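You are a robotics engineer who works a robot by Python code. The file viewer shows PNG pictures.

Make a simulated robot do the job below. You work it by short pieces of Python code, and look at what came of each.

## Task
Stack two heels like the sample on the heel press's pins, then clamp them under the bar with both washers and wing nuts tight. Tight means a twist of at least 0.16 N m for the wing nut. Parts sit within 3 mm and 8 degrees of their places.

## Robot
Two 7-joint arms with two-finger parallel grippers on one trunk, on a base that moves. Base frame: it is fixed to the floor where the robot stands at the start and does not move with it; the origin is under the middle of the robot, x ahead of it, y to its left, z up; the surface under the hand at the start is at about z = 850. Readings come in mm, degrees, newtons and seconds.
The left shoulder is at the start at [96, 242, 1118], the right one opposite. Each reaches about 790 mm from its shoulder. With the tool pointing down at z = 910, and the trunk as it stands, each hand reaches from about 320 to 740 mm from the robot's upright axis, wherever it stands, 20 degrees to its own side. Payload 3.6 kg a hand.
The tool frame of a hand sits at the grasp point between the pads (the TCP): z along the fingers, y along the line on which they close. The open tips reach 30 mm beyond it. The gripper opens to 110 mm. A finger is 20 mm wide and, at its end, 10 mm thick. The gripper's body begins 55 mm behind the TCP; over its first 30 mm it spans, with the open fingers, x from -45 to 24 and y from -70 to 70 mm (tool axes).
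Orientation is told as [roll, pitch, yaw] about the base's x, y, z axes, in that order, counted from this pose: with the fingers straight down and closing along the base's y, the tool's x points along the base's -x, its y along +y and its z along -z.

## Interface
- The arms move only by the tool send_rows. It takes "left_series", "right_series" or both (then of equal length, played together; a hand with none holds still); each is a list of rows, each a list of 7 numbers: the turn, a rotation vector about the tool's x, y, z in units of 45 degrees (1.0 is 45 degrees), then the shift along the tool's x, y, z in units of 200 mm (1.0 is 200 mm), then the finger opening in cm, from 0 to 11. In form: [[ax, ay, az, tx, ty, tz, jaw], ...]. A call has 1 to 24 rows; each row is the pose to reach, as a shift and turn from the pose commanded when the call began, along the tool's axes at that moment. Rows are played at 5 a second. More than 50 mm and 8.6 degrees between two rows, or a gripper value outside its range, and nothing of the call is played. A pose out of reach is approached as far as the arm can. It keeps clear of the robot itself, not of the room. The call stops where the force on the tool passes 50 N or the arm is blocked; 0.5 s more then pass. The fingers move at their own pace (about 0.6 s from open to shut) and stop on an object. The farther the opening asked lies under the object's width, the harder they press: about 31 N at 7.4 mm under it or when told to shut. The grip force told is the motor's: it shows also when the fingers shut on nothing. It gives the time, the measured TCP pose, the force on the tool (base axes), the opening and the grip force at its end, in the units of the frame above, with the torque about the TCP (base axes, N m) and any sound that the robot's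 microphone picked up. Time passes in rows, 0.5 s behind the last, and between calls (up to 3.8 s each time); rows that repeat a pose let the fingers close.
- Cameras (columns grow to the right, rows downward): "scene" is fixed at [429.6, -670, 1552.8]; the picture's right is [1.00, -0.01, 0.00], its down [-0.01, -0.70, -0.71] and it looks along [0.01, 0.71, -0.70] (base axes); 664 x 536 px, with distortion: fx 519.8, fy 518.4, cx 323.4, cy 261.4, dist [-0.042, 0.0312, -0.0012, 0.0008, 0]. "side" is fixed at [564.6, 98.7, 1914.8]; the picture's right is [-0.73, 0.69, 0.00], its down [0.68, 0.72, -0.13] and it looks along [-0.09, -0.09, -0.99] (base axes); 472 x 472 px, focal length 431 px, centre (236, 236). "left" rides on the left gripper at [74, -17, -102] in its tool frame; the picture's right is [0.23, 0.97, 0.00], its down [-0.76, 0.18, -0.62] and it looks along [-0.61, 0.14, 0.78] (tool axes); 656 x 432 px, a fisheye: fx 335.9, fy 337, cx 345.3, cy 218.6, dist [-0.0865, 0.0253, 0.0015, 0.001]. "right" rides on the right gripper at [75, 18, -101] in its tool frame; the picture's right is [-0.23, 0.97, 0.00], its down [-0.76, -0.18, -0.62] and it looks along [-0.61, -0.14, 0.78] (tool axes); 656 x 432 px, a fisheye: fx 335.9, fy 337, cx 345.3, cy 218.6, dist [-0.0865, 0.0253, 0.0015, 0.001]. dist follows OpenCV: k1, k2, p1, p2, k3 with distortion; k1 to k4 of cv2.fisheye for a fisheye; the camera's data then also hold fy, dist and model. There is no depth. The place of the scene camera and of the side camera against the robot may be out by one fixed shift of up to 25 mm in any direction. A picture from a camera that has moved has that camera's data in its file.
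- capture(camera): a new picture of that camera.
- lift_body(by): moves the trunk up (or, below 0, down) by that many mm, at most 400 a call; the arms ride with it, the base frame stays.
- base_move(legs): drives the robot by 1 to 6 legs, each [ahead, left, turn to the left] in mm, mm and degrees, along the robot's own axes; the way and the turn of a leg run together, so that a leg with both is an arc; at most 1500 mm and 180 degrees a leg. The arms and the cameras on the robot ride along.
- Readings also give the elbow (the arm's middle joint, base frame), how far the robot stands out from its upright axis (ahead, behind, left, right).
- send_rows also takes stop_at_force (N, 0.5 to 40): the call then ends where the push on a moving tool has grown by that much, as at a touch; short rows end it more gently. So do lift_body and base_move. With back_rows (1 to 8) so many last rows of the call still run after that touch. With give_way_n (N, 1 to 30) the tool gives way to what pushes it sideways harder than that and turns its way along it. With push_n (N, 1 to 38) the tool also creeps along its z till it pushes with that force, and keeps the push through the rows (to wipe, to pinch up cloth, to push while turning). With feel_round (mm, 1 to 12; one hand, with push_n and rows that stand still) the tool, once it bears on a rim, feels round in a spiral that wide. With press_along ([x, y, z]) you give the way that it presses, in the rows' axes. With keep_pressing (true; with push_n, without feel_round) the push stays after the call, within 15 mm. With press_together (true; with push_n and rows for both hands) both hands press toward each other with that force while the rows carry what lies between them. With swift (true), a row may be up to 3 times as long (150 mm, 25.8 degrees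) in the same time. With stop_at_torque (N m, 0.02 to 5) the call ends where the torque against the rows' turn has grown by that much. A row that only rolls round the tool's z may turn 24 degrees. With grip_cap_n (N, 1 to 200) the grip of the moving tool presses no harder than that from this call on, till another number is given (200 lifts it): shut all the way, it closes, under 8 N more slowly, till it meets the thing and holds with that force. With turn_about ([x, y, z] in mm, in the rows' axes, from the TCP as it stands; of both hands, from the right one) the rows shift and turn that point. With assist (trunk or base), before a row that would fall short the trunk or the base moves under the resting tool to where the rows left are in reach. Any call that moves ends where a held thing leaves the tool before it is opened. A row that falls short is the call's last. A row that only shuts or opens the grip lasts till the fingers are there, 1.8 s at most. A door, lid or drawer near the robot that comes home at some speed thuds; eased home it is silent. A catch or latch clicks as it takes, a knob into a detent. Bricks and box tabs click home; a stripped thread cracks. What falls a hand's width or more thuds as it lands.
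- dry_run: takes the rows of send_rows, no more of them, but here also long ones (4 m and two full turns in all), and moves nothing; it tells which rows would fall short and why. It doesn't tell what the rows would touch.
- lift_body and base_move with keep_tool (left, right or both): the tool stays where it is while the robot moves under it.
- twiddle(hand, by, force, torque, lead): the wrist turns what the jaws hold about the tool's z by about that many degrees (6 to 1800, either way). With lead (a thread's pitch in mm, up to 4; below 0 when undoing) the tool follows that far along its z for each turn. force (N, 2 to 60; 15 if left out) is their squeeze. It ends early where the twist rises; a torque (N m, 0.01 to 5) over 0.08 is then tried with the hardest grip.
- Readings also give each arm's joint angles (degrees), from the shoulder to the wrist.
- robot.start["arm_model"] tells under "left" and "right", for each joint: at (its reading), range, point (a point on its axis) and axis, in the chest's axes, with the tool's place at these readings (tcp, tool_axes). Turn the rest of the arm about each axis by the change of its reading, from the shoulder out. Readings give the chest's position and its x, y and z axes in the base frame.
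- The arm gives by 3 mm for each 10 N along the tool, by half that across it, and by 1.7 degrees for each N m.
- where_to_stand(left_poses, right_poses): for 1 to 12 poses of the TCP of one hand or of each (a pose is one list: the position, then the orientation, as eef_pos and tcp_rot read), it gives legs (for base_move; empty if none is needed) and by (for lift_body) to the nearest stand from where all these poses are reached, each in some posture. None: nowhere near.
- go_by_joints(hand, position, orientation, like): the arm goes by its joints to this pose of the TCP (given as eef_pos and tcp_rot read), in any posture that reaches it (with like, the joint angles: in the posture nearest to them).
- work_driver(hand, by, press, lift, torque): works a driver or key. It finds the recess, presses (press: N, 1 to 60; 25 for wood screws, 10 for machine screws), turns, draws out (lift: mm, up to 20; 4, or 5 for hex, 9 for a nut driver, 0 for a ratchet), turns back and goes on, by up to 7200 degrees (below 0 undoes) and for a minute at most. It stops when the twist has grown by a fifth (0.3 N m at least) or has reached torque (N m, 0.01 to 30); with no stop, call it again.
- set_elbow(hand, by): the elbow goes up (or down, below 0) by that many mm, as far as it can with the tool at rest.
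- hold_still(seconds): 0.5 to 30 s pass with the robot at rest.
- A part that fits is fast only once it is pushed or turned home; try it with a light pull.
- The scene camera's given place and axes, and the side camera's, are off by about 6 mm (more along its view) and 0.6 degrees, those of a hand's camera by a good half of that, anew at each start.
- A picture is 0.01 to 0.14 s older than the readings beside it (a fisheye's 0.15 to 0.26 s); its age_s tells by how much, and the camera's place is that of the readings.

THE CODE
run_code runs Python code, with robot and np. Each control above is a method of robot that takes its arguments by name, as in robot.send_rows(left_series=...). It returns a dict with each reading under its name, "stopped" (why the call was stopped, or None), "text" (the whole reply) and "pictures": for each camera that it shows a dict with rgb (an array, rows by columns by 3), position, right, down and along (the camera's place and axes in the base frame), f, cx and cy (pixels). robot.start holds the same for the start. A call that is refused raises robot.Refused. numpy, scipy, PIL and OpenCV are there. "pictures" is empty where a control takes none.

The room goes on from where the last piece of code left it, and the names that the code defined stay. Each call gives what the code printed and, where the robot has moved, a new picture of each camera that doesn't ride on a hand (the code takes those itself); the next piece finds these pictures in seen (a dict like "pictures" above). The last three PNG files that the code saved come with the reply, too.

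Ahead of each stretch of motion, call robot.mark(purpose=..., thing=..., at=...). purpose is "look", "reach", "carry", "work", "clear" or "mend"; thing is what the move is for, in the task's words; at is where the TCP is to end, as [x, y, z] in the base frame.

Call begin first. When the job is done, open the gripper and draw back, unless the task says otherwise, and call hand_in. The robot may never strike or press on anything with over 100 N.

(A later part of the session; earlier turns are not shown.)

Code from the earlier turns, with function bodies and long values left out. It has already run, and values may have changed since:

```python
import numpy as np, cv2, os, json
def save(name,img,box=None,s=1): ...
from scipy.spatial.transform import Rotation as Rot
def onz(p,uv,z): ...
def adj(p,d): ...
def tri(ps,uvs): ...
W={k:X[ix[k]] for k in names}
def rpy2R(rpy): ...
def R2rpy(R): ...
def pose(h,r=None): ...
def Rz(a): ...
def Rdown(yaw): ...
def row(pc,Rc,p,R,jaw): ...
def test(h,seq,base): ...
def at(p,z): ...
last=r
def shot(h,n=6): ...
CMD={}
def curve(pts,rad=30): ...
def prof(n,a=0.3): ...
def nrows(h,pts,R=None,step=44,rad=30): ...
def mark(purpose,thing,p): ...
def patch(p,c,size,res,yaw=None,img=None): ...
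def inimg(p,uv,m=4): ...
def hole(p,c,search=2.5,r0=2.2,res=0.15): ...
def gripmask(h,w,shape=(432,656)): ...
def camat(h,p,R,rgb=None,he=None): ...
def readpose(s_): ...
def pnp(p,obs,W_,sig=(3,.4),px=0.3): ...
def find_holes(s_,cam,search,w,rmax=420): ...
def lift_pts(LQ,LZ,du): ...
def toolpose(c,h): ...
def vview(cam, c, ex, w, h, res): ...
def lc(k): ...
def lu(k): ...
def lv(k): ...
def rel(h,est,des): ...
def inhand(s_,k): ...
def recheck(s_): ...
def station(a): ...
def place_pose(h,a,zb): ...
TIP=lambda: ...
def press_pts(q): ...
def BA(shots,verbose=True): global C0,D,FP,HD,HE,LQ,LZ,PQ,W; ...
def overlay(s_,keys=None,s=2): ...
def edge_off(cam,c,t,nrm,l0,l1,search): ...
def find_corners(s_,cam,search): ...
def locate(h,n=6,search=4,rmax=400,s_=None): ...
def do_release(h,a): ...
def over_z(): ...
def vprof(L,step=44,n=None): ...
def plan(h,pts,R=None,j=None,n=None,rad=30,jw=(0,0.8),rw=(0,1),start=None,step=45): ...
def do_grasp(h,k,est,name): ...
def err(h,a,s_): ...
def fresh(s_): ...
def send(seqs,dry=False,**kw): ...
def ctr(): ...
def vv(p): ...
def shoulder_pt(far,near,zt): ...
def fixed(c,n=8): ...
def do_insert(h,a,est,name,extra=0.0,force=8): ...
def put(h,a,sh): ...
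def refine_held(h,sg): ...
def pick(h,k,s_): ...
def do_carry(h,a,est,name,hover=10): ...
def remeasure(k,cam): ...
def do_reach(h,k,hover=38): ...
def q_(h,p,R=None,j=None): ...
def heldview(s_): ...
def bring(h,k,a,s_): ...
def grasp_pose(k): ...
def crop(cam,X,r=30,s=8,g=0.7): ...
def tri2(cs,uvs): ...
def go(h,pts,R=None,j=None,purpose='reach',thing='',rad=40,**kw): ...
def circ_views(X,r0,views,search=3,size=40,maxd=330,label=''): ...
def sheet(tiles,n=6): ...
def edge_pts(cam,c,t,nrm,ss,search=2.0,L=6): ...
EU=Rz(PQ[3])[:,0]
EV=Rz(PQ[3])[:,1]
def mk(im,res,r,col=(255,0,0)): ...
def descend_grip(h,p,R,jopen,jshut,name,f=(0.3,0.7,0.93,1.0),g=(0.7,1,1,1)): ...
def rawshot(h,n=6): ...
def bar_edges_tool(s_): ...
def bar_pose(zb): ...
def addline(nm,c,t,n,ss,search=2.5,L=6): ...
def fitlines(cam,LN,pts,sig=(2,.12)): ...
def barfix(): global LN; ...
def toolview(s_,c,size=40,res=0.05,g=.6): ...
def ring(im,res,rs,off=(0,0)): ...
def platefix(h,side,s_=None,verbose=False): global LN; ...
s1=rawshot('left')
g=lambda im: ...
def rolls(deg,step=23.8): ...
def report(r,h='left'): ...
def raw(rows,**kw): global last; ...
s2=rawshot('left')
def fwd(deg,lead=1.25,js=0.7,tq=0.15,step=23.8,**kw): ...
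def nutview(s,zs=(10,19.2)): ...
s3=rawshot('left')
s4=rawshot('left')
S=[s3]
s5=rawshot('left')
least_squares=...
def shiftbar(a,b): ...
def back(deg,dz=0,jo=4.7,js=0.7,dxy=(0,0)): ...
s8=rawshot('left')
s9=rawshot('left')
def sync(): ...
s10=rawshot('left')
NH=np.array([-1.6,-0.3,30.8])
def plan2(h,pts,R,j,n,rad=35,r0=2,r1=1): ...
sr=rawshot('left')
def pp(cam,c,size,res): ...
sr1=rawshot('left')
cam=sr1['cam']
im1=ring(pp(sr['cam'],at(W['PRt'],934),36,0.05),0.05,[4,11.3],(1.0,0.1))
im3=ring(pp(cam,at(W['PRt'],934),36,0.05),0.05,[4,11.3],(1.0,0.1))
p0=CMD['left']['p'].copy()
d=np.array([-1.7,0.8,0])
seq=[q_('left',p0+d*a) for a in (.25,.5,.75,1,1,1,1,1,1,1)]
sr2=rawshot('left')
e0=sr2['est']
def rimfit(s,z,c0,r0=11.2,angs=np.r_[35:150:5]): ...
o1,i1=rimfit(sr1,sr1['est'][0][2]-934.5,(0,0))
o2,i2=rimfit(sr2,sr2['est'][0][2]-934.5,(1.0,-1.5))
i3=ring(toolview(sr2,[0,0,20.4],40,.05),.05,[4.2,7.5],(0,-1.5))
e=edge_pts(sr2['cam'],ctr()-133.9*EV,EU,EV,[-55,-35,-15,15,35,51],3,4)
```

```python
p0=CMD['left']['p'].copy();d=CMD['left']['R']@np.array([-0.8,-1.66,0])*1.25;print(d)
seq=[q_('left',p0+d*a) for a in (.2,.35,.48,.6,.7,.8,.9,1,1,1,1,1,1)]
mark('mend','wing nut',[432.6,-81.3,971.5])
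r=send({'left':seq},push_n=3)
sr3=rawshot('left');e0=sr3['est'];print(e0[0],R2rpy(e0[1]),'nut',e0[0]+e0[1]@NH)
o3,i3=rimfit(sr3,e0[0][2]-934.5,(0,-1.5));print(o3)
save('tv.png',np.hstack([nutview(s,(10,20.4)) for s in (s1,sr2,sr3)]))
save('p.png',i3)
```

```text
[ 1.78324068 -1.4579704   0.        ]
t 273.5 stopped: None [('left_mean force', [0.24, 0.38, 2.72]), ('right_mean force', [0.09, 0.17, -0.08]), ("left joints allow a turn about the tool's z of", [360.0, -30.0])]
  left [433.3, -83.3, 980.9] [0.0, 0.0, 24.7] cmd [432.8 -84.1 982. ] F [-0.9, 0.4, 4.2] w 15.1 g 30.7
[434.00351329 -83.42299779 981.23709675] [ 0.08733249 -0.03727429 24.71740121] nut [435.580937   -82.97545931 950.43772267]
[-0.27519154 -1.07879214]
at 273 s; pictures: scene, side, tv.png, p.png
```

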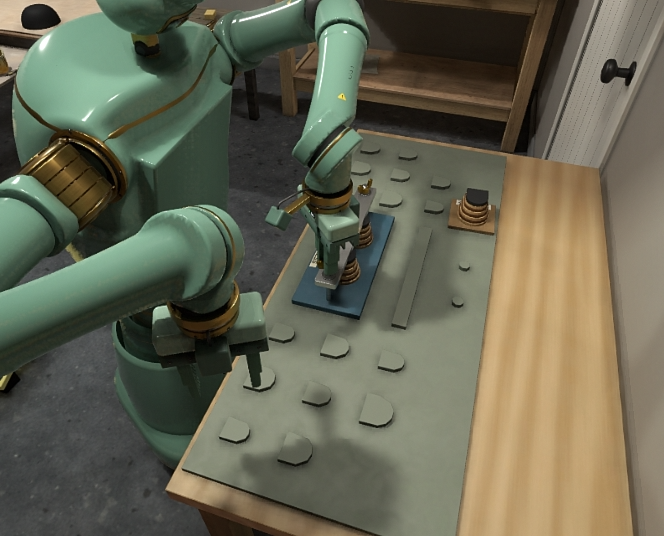

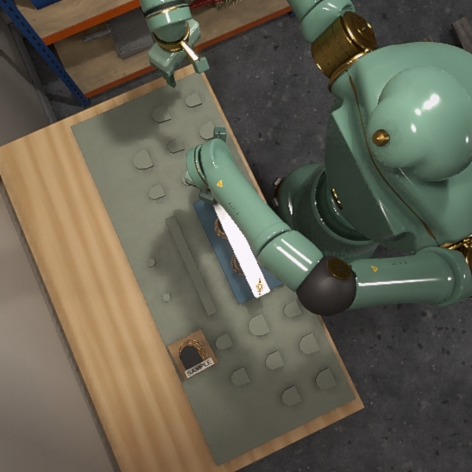

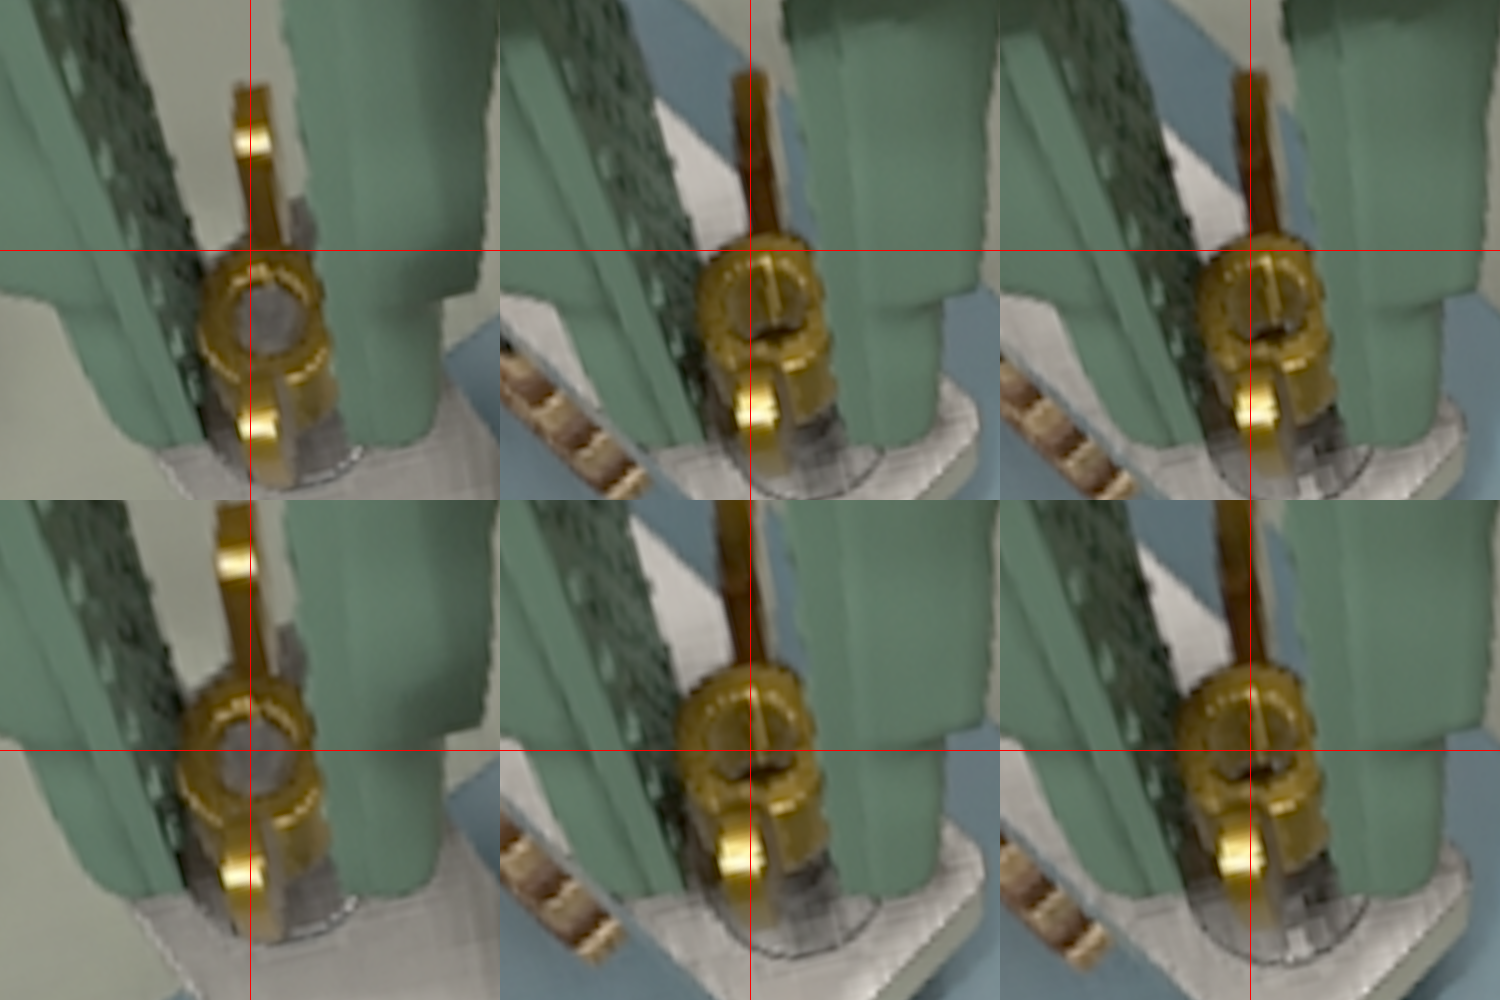

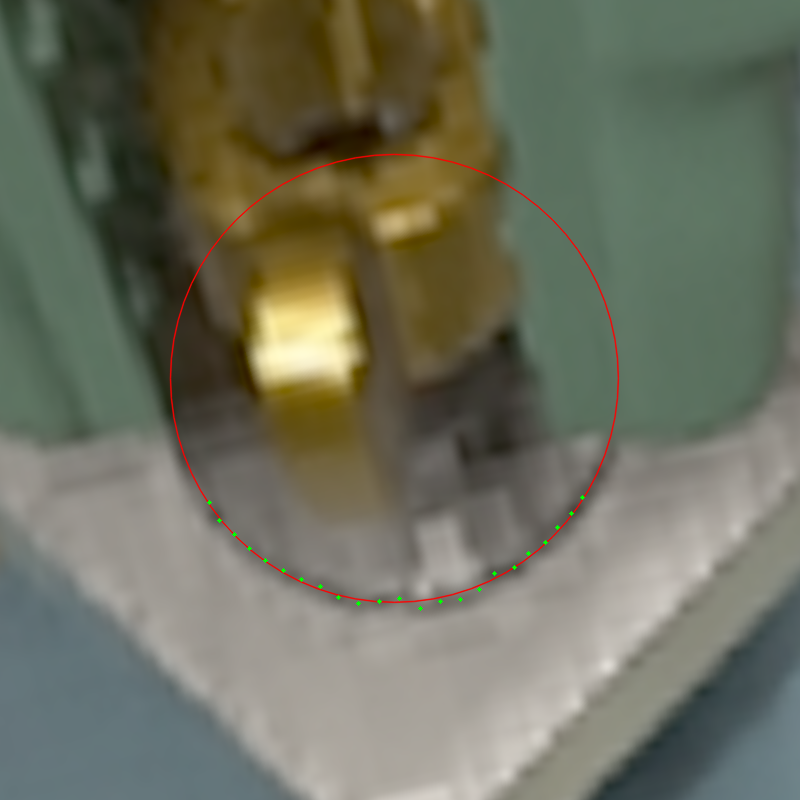

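```python
mark('mend','wing nut',[432.8,-82.0,971.5])
r=send({'left':[q_('left',CMD['left']['p'])]*2},push_n=5,feel_round=2.5)
sr4=rawshot('left');e0=sr4['est'];print(e0[0],R2rpy(e0[1]),'nut',e0[0]+e0[1]@NH)
o4,i4=rimfit(sr4,e0[0][2]-934.5,(0,-1.5));print(o4)
save('tv.png',np.hstack([nutview(s,(10,20.4)) for s in (s1,sr3,sr4)]))
print(r['text'][-500:])
```

```text
t 278.7 stopped: stopped in row 2 (left hand): it sank and bears again, or is held from two sides; the commanded pose is now the measured one [('left_mean force', [-0.38, -0.26, 3.37]), ('right_mean force', [-0.02, 0.04, -0.08]), ("left joints allow a turn about the tool's z of", [360.0, -40.0]), ('the left tool went since the first touch', [1.3, 2.5, -10.7]), ('stopped in row 2 (left hand)', 'it sank and bears again, or is held from two sides; the commanded pose is now the measured one')]
  left [434.2, -82.1, 971.5] [-0.3, 0.2, 24.8] cmd [434.2 -82.1 971.5] F [-1.4, 2.1, 1.7] w 15.1 g 31.1
[434.37837648 -81.36831456 971.10742159] [-0.26328072  0.23925468 24.79655409] nut [435.89927358 -81.15204011 940.30271258]
[-0.46364995 -1.13137736]
nts allow a turn about the tool's z of: [360.0, -40.0]
the left tool went since the first touch: [1.3, 2.5, -10.7]
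trunk travel left (down, up): [-232.0, 531.0]
robot x, y, heading: [56.3, 169.3, -18.4]
stands out: [494.0, 299.0, 305.0, 614.0]
chest position: [129.9, 143.3, 1118.4]
chest axes: [[0.9253, -0.3118, -0.2158], [0.3193, 0.9477, 0.0001], [0.2044, -0.069, 0.9764]]
stopped in row 2 (left hand): it sank and bears again, or is held from two sides; the commanded pose is now the measured one
at 279 s; pictures: scene, side, tv.png
```

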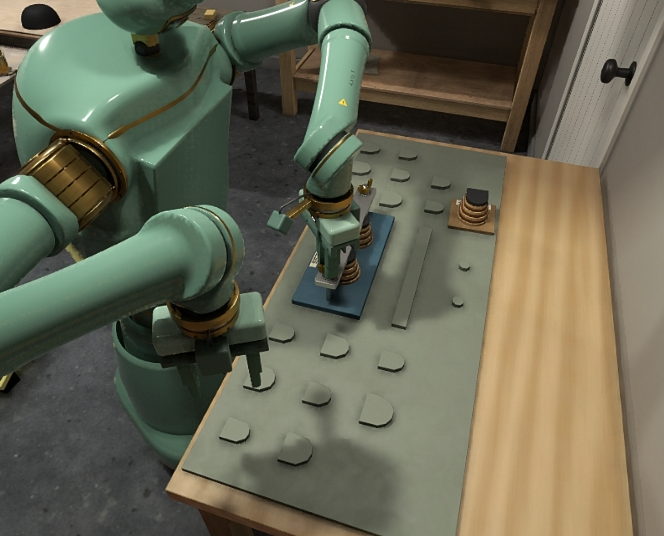

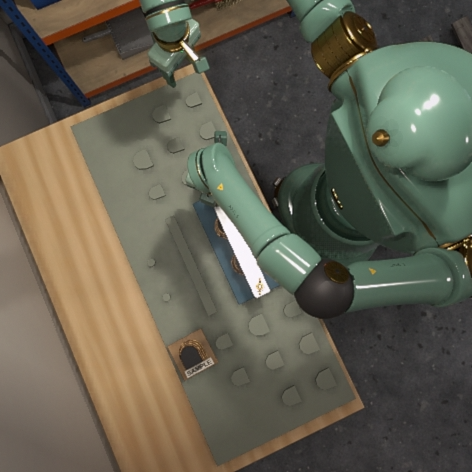

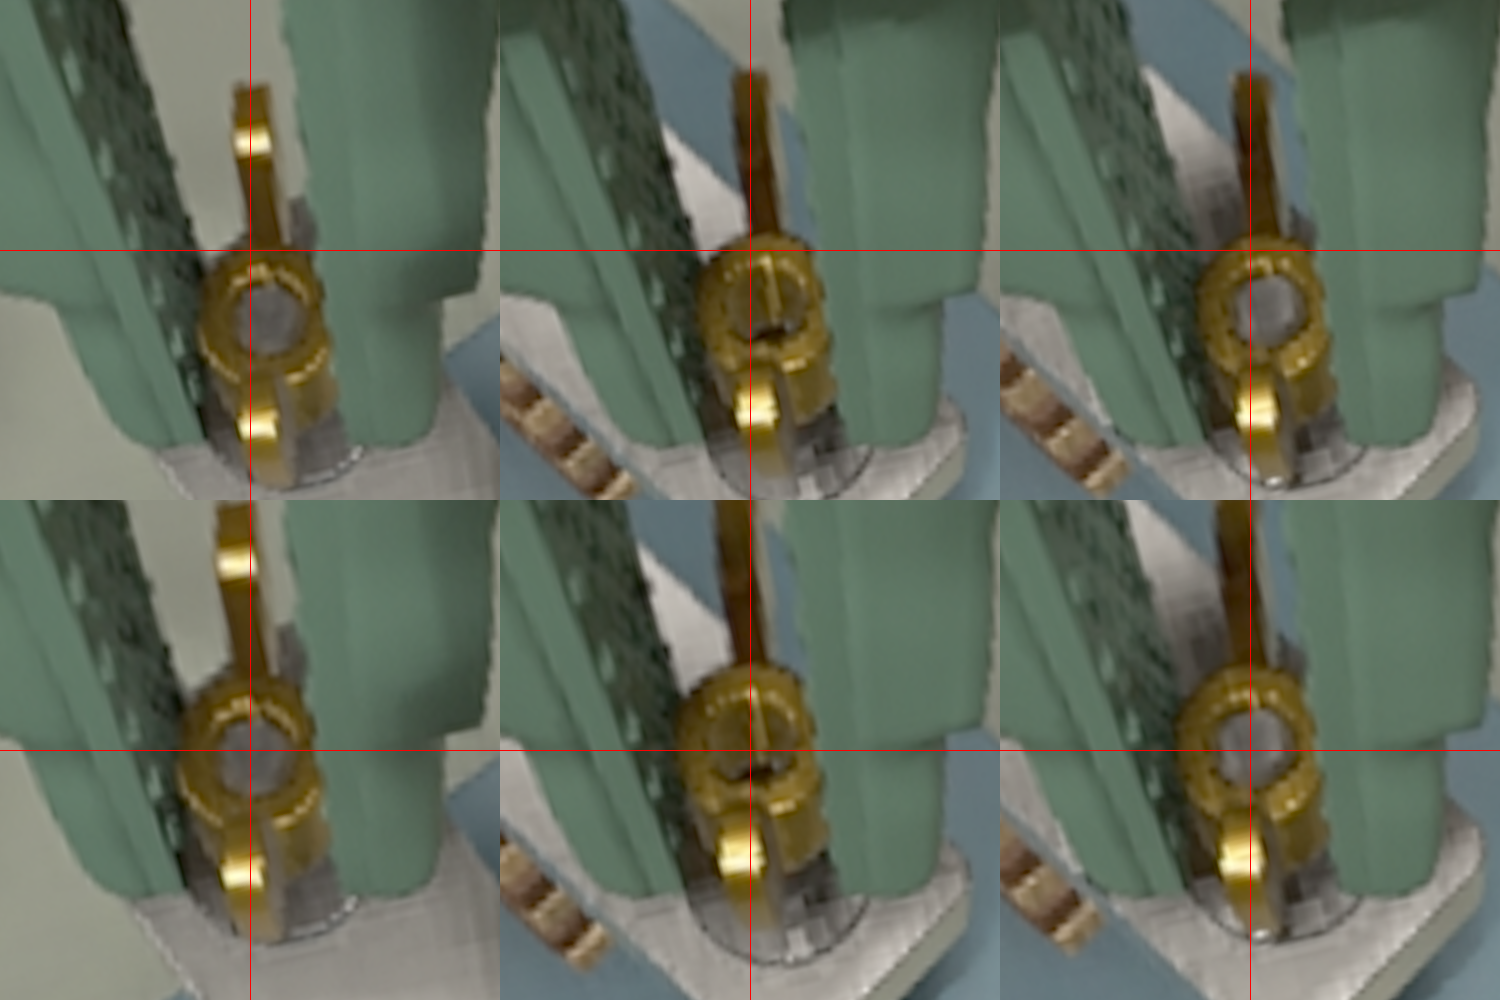

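```python
sync()
c=np.array([-1.4,0.0,0])
rows=[[0,0,a/45,*((c-Rot.from_rotvec([0,0,np.radians(a)]).apply(c))/200).tolist(),0.4] for a in rolls(360)]
t=robot.dry_run(left_series=rows)['text'];print(t)
if 'every row' in t:
    mark('work','wing nut',[434.2,-82.1,970.3])
    r=raw(rows,push_n=4,stop_at_torque=0.18);print(r['left_joint angles'],r['left_elbow'])
    sr5=rawshot('left')
    save('tv.png',np.hstack([nutview(s,(10,20.4)) for s in (sr4,sr5)]))
```

```text
every row is in reach
t 282.5 stopped: None
  [434.3, -81.4, 970.3] [-0.2, 0.1, 24.8] F [-1.6, 2.3, 4.1] M [0.07, 0.03, 0.04] w 14.7 g 31.3 j7 -157.9 [("left joints allow a turn about the tool's z of", [10.0, -360.0])]
[84.0, -14.5, -60.6, 80.6, 138.8, -165.0, -157.9] [461.8, 177.5, 1032.4]
at 283 s; pictures: scene, side, tv.png
```

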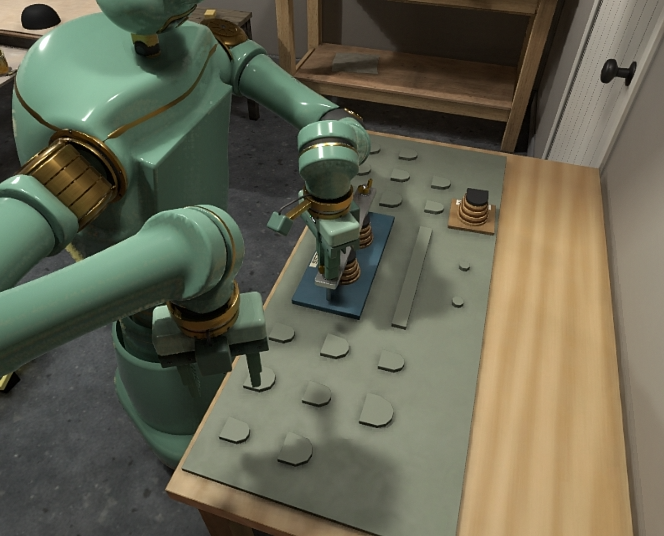

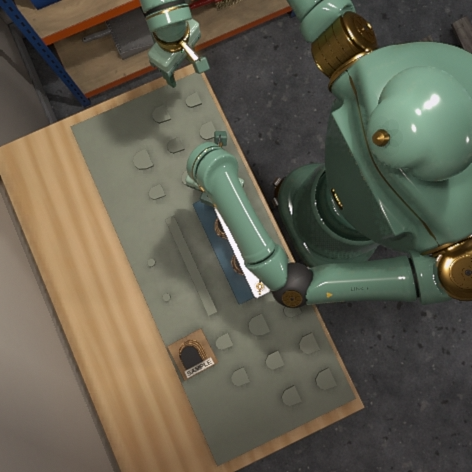

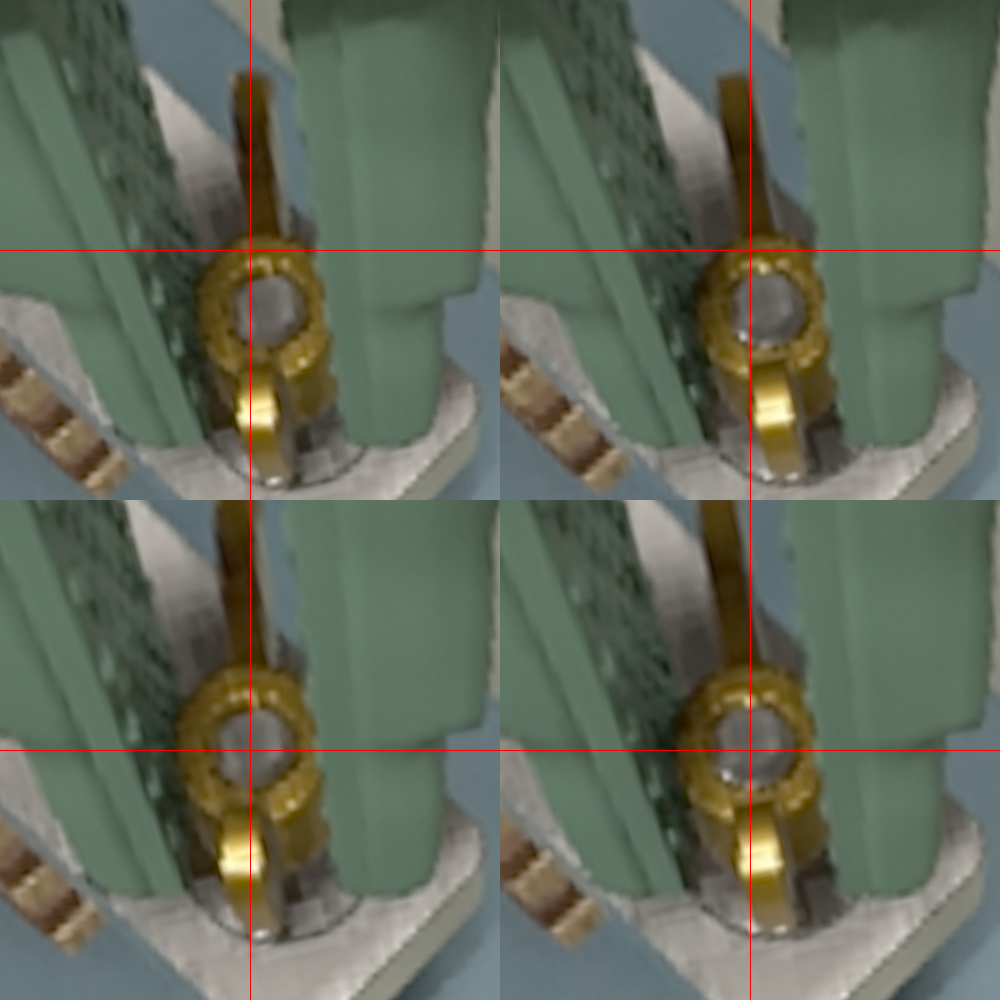

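```python
def wingang(s):
    im=toolview(s,[0,0,10.5],50,0.1).astype(float)
    m=(im[...,0]-im[...,2]>45)&(im[...,0]>im[...,1]+8)
    out=[]
    for y0,y1 in ((110,170),(400,450)):
        sub=m[y0:y1,150:370];ys,xs=np.nonzero(sub)
        out.append((np.median(xs)+150,np.median(ys)+y0) if len(xs)>50 else (np.nan,np.nan))
    (x0,y0),(x1,y1)=out
    return np.degrees(np.arctan2(x1-x0,y1-y0))
print([round(wingang(s),1) for s in (s1,s2,s3,s4,s5,s8,s9,sr4,sr5)])
mark('work','wing nut',[435,-81,969.5])
r=back(366,dz=-0.6,dxy=(1.0,0.9));SR=[rawshot('left')];print(r['left_elbow'])
r=fwd(285,tq=0.18);SR.append(rawshot('left'));print(r['left_elbow'],[round(wingang(s),1) for s in SR])
save('tv.png',np.hstack([nutview(s) for s in SR]))
```

```text
[np.float64(2.0), np.float64(19.1), np.float64(1.0), np.float64(20.3), np.float64(2.9), np.float64(17.3), np.float64(22.6), np.float64(0.8), np.float64(5.9)]
t 288.1 stopped: None
  [436.6, -80.7, 970.2] [-0.3, 0.2, 31.1] F [0.8, 1.5, -0.2] M [-0.01, -0.02, 0.05] w 15.1 g 23.3 j7 152.8 [("left joints allow a turn about the tool's z of", [360.0, -30.0])]
[450.3, 194.9, 1246.6]
t 291.1 stopped: None
  [434.3, -82.2, 969.3] [0.2, 0.4, 105.6] F [0.0, -3.4, 1.9] M [-0.02, 0.02, 0.01] w 14.0 g 20.9 j7 -95.4 [("left joints allow a turn about the tool's z of", [90.0, -320.0])]
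[481.9, 195.0, 1076.5] [np.float64(1.6), np.float64(21.6)]
at 291 s; pictures: scene, side, tv.png
```

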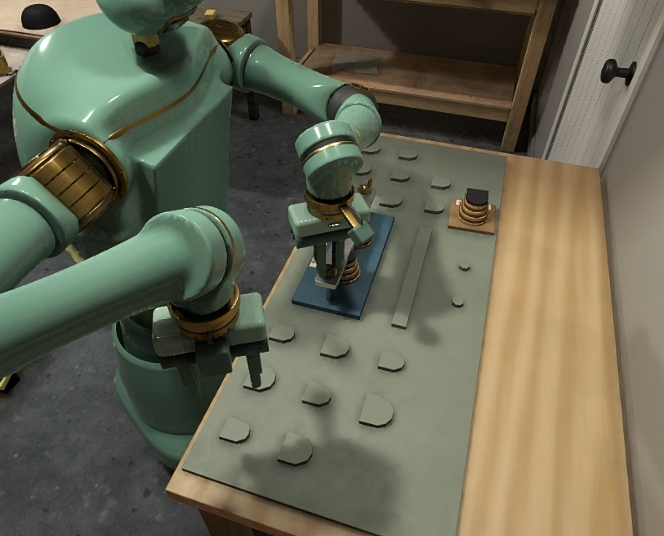

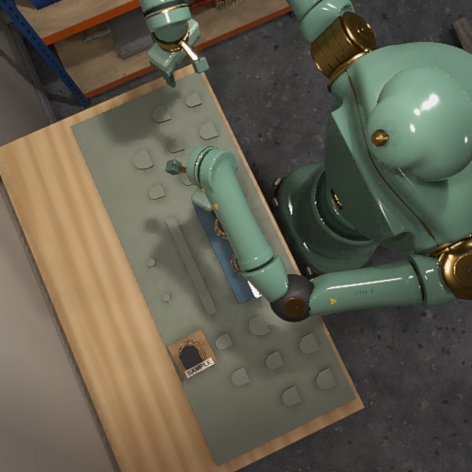

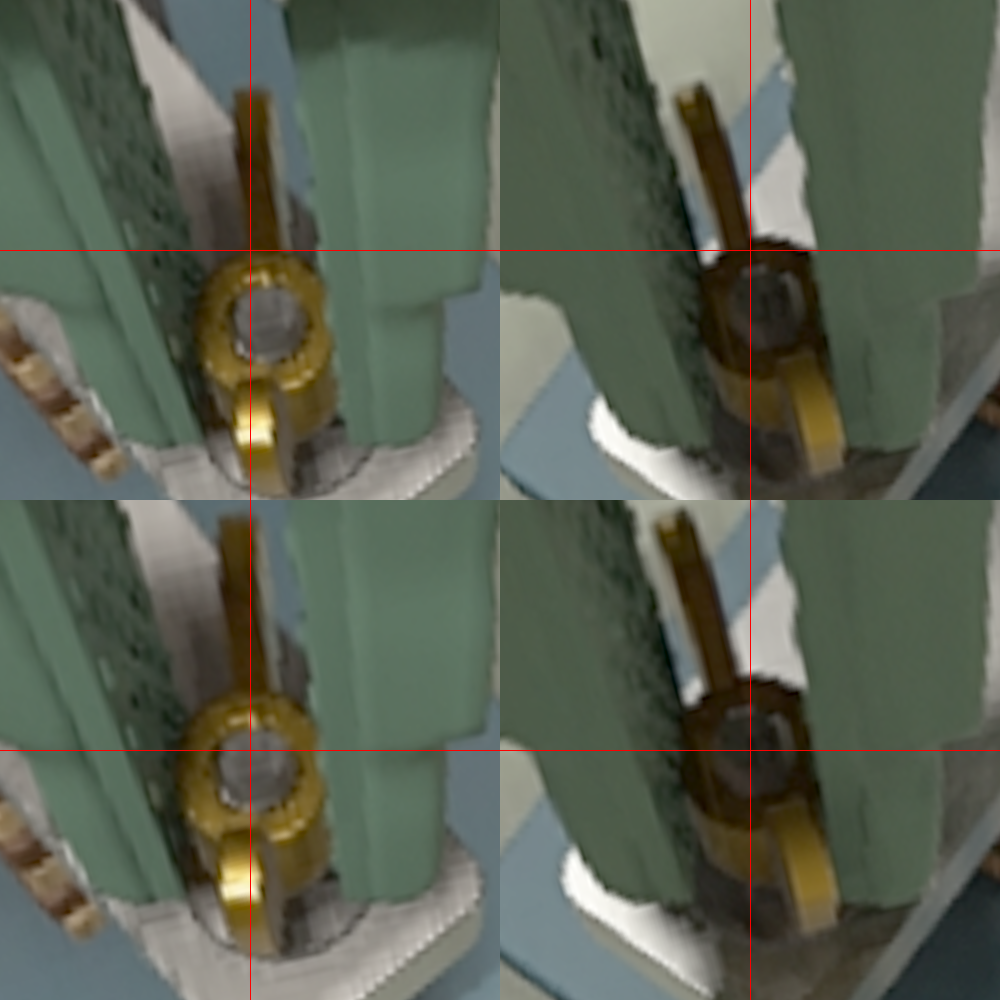

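```python
tot=619;lag=20
for i in range(3):
    mark('work','wing nut',[435,-81.5,969])
    r=back(180+lag,dz=-0.45,dxy=(0,-0.3) if i==0 else (0,0));SR.append(rawshot('left'));l0=wingang(SR[-1])-1.5
    r=fwd(200,tq=0.14,step=23.8 if tot<950 else 17)
    SR.append(rawshot('left'));lag=wingang(SR[-1])-1.5
    print('lag',round(l0,1),round(lag,1),'elbow',r['left_elbow'])
    if r['stopped']: sync();break
    tot+=200-lag+l0;print('tot',tot)
    if not -5<lag<26: break
save('tv.png',np.hstack([nutview(s,(19.2,)) for s in SR[2:]][-4:]))
```

```text
t 294.5 stopped: None
  [435.3, -80.3, 969.1] [-0.3, -0.2, -54.1] F [-1.2, 2.7, 0.9] M [-0.03, 0.02, -0.03] w 14.8 g 27.2 j7 73.4 [("left joints allow a turn about the tool's z of", [290.0, -120.0])]
t 296.9 stopped: None
  [435.3, -80.5, 968.8] [0.1, 0.0, 105.6] F [-1.2, 1.1, 0.9] M [0.02, 0.05, 0.04] w 14.7 g 26.5 j7 -96.3 [("left joints allow a turn about the tool's z of", [90.0, -320.0])]
lag 0.3 4.1 elbow [480.8, 192.0, 1078.6]
tot 815.2431721194589
t 300.0 stopped: None
  [435.3, -80.6, 968.9] [-0.2, -0.2, -70.1] F [0.8, 0.2, 0.0] M [0.0, -0.04, 0.02] w 14.9 g 22.8 j7 60.0 [("left joints allow a turn about the tool's z of", [270.0, -130.0])]
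t 302.4 stopped: None
  [435.3, -80.3, 969.2] [0.1, 0.5, 89.7] F [-0.8, -2.1, 1.7] M [-0.03, -0.02, 0.04] w 13.9 g 20.2 j7 -112.5 [("left joints allow a turn about the tool's z of", [70.0, -330.0])]
lag 0.3 20.2 elbow [480.8, 192.4, 1076.3]
tot 995.4116824285604
t 306.0 stopped: None
  [435.2, -80.4, 968.8] [0.1, -0.3, -70.1] F [0.0, 0.2, -0.1] M [-0.02, -0.01, 0.02] w 14.9 g 26.8 j7 57.3 [("left joints allow a turn about the tool's z of", [270.0, -130.0])]
t 309.0 stopped: None
  [435.8, -81.1, 967.6] [0.2, 0.5, 89.9] F [-1.4, -2.6, 1.4] M [-0.03, -0.02, 0.06] w 14.1 g 24.1 j7 -113.0 [("left joints allow a turn about the tool's z of", [70.0, -330.0])]
lag 0.5 19.1 elbow [486.0, 194.3, 1079.2]
tot 1176.88655144583
at 309 s; pictures: scene, side, tv.png
```

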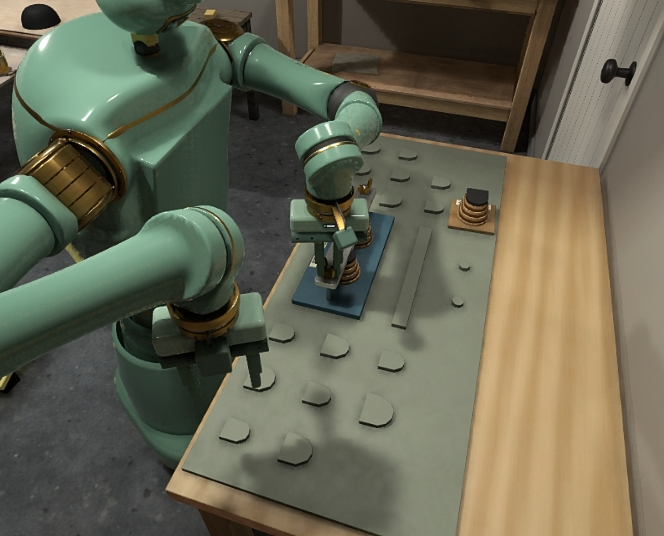

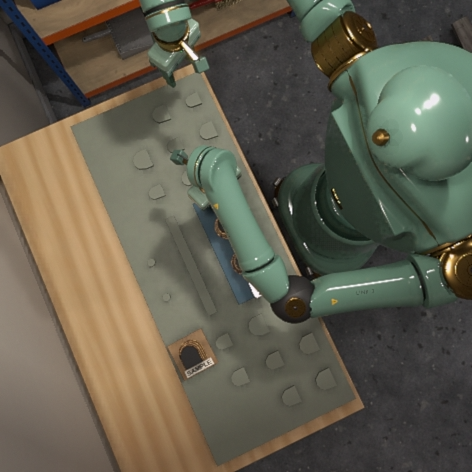

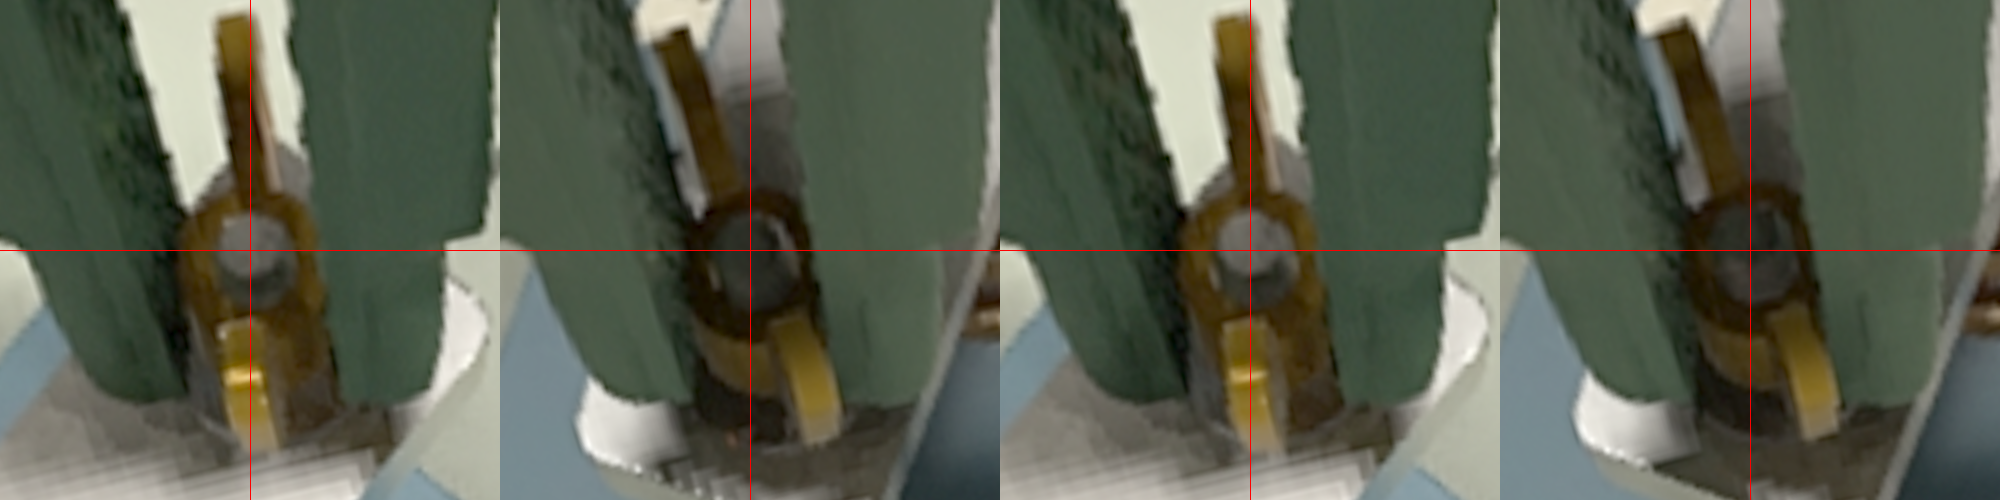

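```python
for i in range(2):
    mark('work','wing nut',[435,-81,968.5])
    r=back(180+lag,dz=-1.5 if i==0 else -0.6);SR.append(rawshot('left'));l0=wingang(SR[-1])-1.5;y0=r['left_tcp_rot'][2]
    r=fwd(200,tq=0.125,step=15 if i==0 else 10)
    SR.append(rawshot('left'));lag=wingang(SR[-1])-1.5
    turned=(y0-r['left_tcp_rot'][2])%360;tot+=turned-lag+l0
    print('lag',round(l0,1),round(lag,1),'turned',turned,'tot',tot)
    if r['stopped']: sync();CMD['left']['j']=7;break
    if not -5<lag<26: break
save('tv.png',np.hstack([nutview(s,(19.2,)) for s in SR[2:]][-3:]+[nutview(s9,(19.2,))]))
```

```text
t 312.3 stopped: None
  [435.8, -81.4, 968.9] [-0.1, -0.2, -70.9] F [-0.3, -2.2, -0.7] M [-0.04, 0.01, 0.03] w 15.0 g 27.9 j7 56.4 [("left joints allow a turn about the tool's z of", [270.0, -130.0])]
t 315.7 stopped: None
  [435.6, -81.9, 968.6] [0.0, 0.2, 89.0] F [-1.3, -2.3, 1.0] M [-0.04, 0.01, 0.05] w 13.8 g 25.1 j7 -113.6 [("left joints allow a turn about the tool's z of", [70.0, -330.0])]
lag 1.1 19.7 turned 200.1 tot 1358.3941564977624
t 319.0 stopped: None
  [436.0, -80.5, 970.2] [-0.2, -0.2, -71.1] F [-0.8, -0.6, 0.7] M [-0.05, 0.03, 0.02] w 14.9 g 27.4 j7 56.1 [("left joints allow a turn about the tool's z of", [270.0, -130.0])]
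t 321.7 stopped: stopped in row 12 (left hand): the torque grew by the amount asked; the commanded pose is now the measured one
  [436.4, -80.5, 970.2] [0.1, -0.2, -163.7] F [-0.2, -1.4, -0.2] M [-0.07, -0.02, -0.12] w 13.9 g 24.2 j7 -21.9 [("left joints allow a turn about the tool's z of", [180.0, -220.0]), ('stopped in row 12 (left hand)', 'the torque grew by the amount asked; the commanded pose is now the measured one')]
lag 0.7 18.6 turned 92.6 tot 1433.1663934133626
at 322 s; pictures: scene, side, tv.png
```

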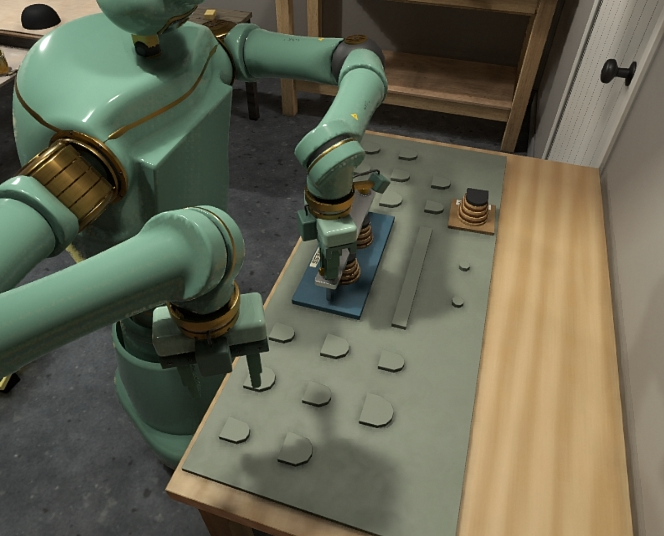

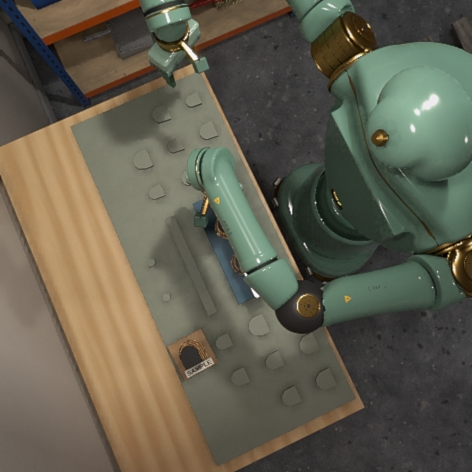

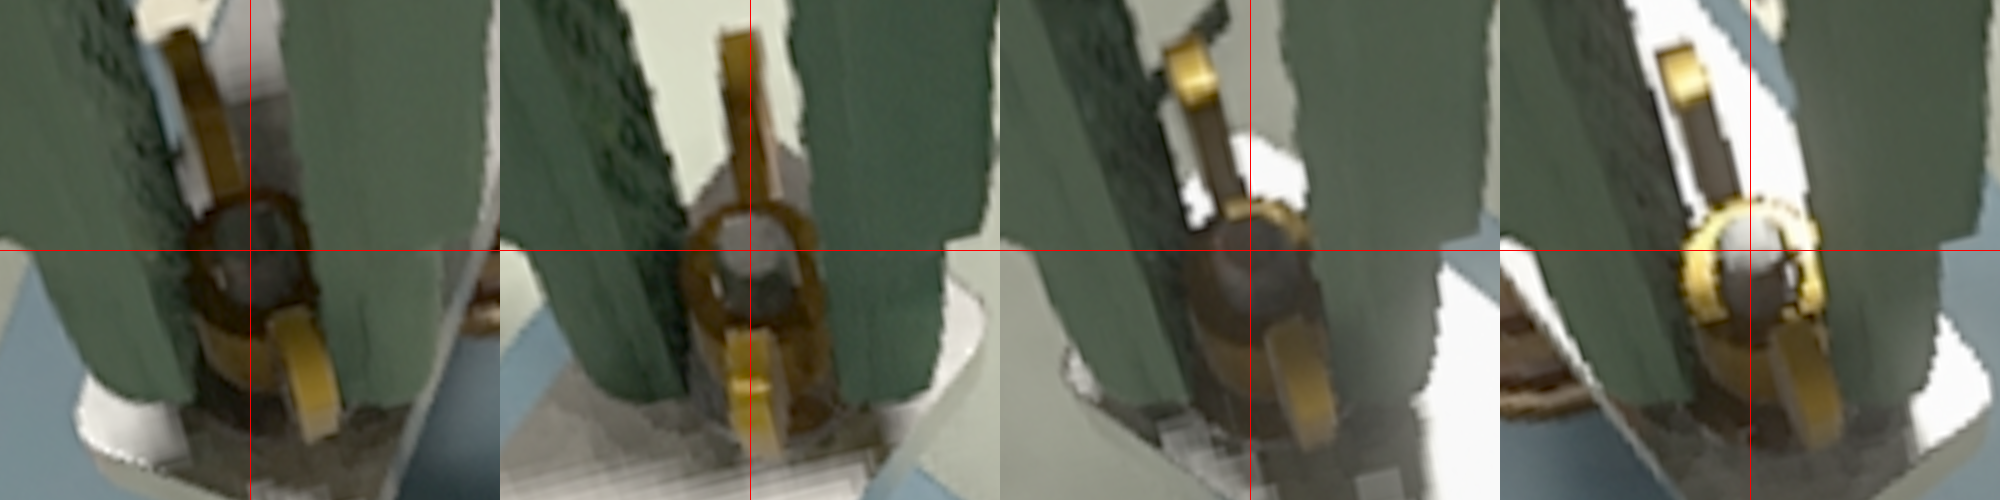

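```python
mark('work','wing nut',[436,-80.6,970])
y0=last['left_tcp_rot'][2];l0=wingang(SR[-1])
rows=[[0,0,a/45,0,0,0,0.3] for a in (3.5,7,10.5,14,14,14)]
r=raw(rows,stop_at_torque=0.5)
if r['stopped']: sync();CMD['left']['j']=3
SR.append(rawshot('left'));print('hand',(y0-r['left_tcp_rot'][2]),'lag',l0,wingang(SR[-1]))
print([k for k in r if 'mean' in k or 'sound' in k])
save('tv.png',np.hstack([nutview(s,(10.5,)) for s in SR[-2:]+[s9,s10]]))
print([round(wingang(s),1) for s in (S[-1],s9,s10)])
```

```text
t 323.7 stopped: None
  [435.8, -80.6, 970.1] [0.0, -0.1, -177.1] F [2.1, -2.3, 1.1] M [-0.02, 0.0, 0.28] w 14.0 g 24.9 j7 -33.2 [('left_mean force', [1.66, -2.21, 1.75]), ('right_mean force', [-0.14, -0.11, -0.14]), ("left joints allow a turn about the tool's z of", [170.0, -240.0])]
hand 13.400000000000006 lag 20.06157234454278 26.48165126580091
['left_mean force', 'right_mean force']
[np.float64(2.6), np.float64(22.6), np.float64(24.9)]
at 324 s; pictures: scene, side, tv.png
```

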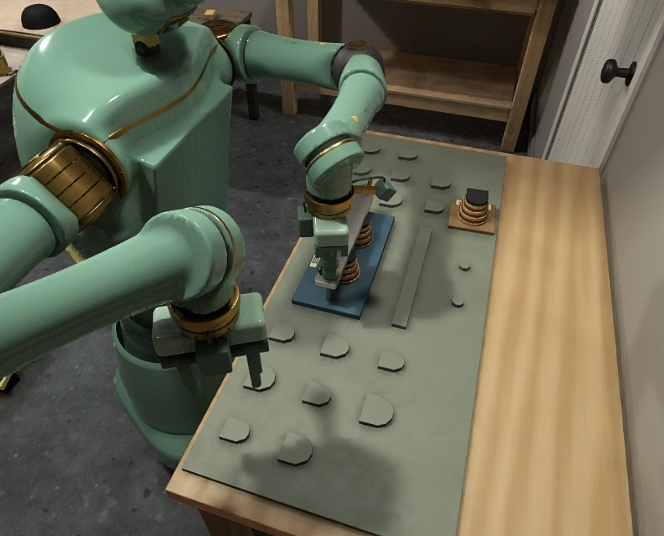

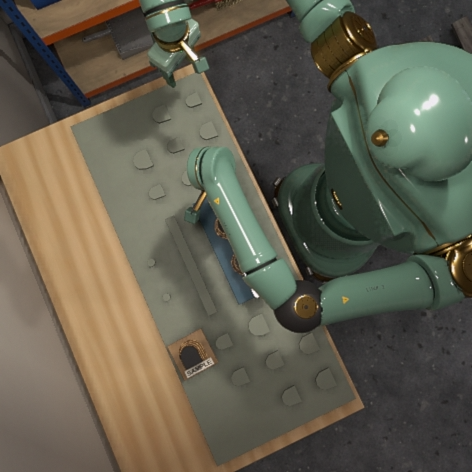

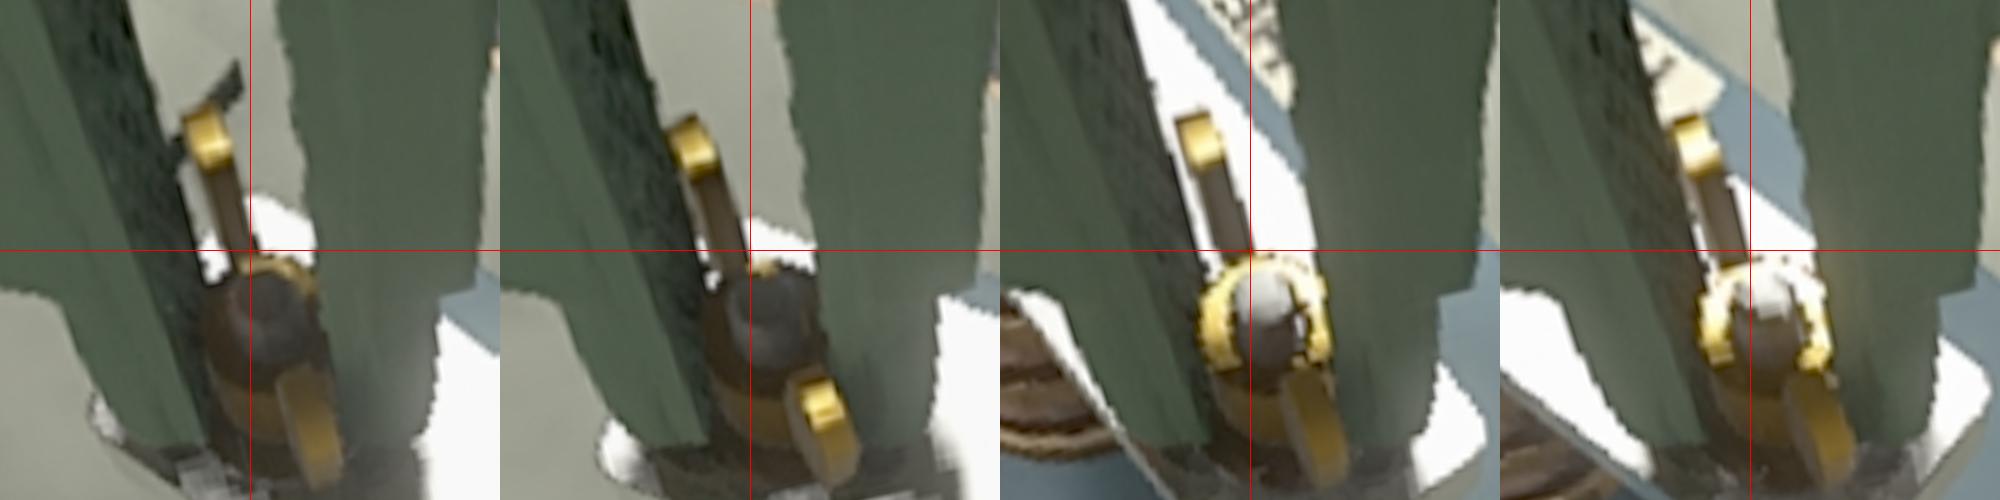

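```python
p=CMD['left']['p'].copy();print(p)
st=dict(CMD['left'],j=40)
end=np.array([455,290,1070.])
seq=[q_('left',p,j=40)]+plan('left',[at(p,1045),end],Rdown(-150),40,rad=40,rw=(0.2,0.95),start=st)
t=send({'left':seq},dry=True);print(len(seq),t)
if 'every row' in t:
    mark('clear','wing nut',end);r=send({'left':seq})
    scf=fixed('scene');sdf=fixed('side');sf=rawshot('left')
    save('sc.png',np.clip(scf['rgb'],0,255).astype(np.uint8),(270,150,520,340),5)
    save('sd.png',np.clip(sdf['rgb'],0,255).astype(np.uint8),(140,160,320,400),4)
    save('l.png',g(np.clip(sf['pic']['rgb'],0,255)),s=2)
```

```text
[436.4 -80.5 970.2]
15 every row is in reach
t 327.3 stopped: None [("left joints allow a turn about the tool's z of", [160.0, -200.0])]
  left [452.3, 289.3, 1071.2] [0.0, 0.0, -149.7] cmd [ 455.  290. 1070.] F [-0.6, -0.9, 0.4] w 40.4 g 0.1
at 327 s; pictures: scene, side, sc.png, sd.png, l.png
```

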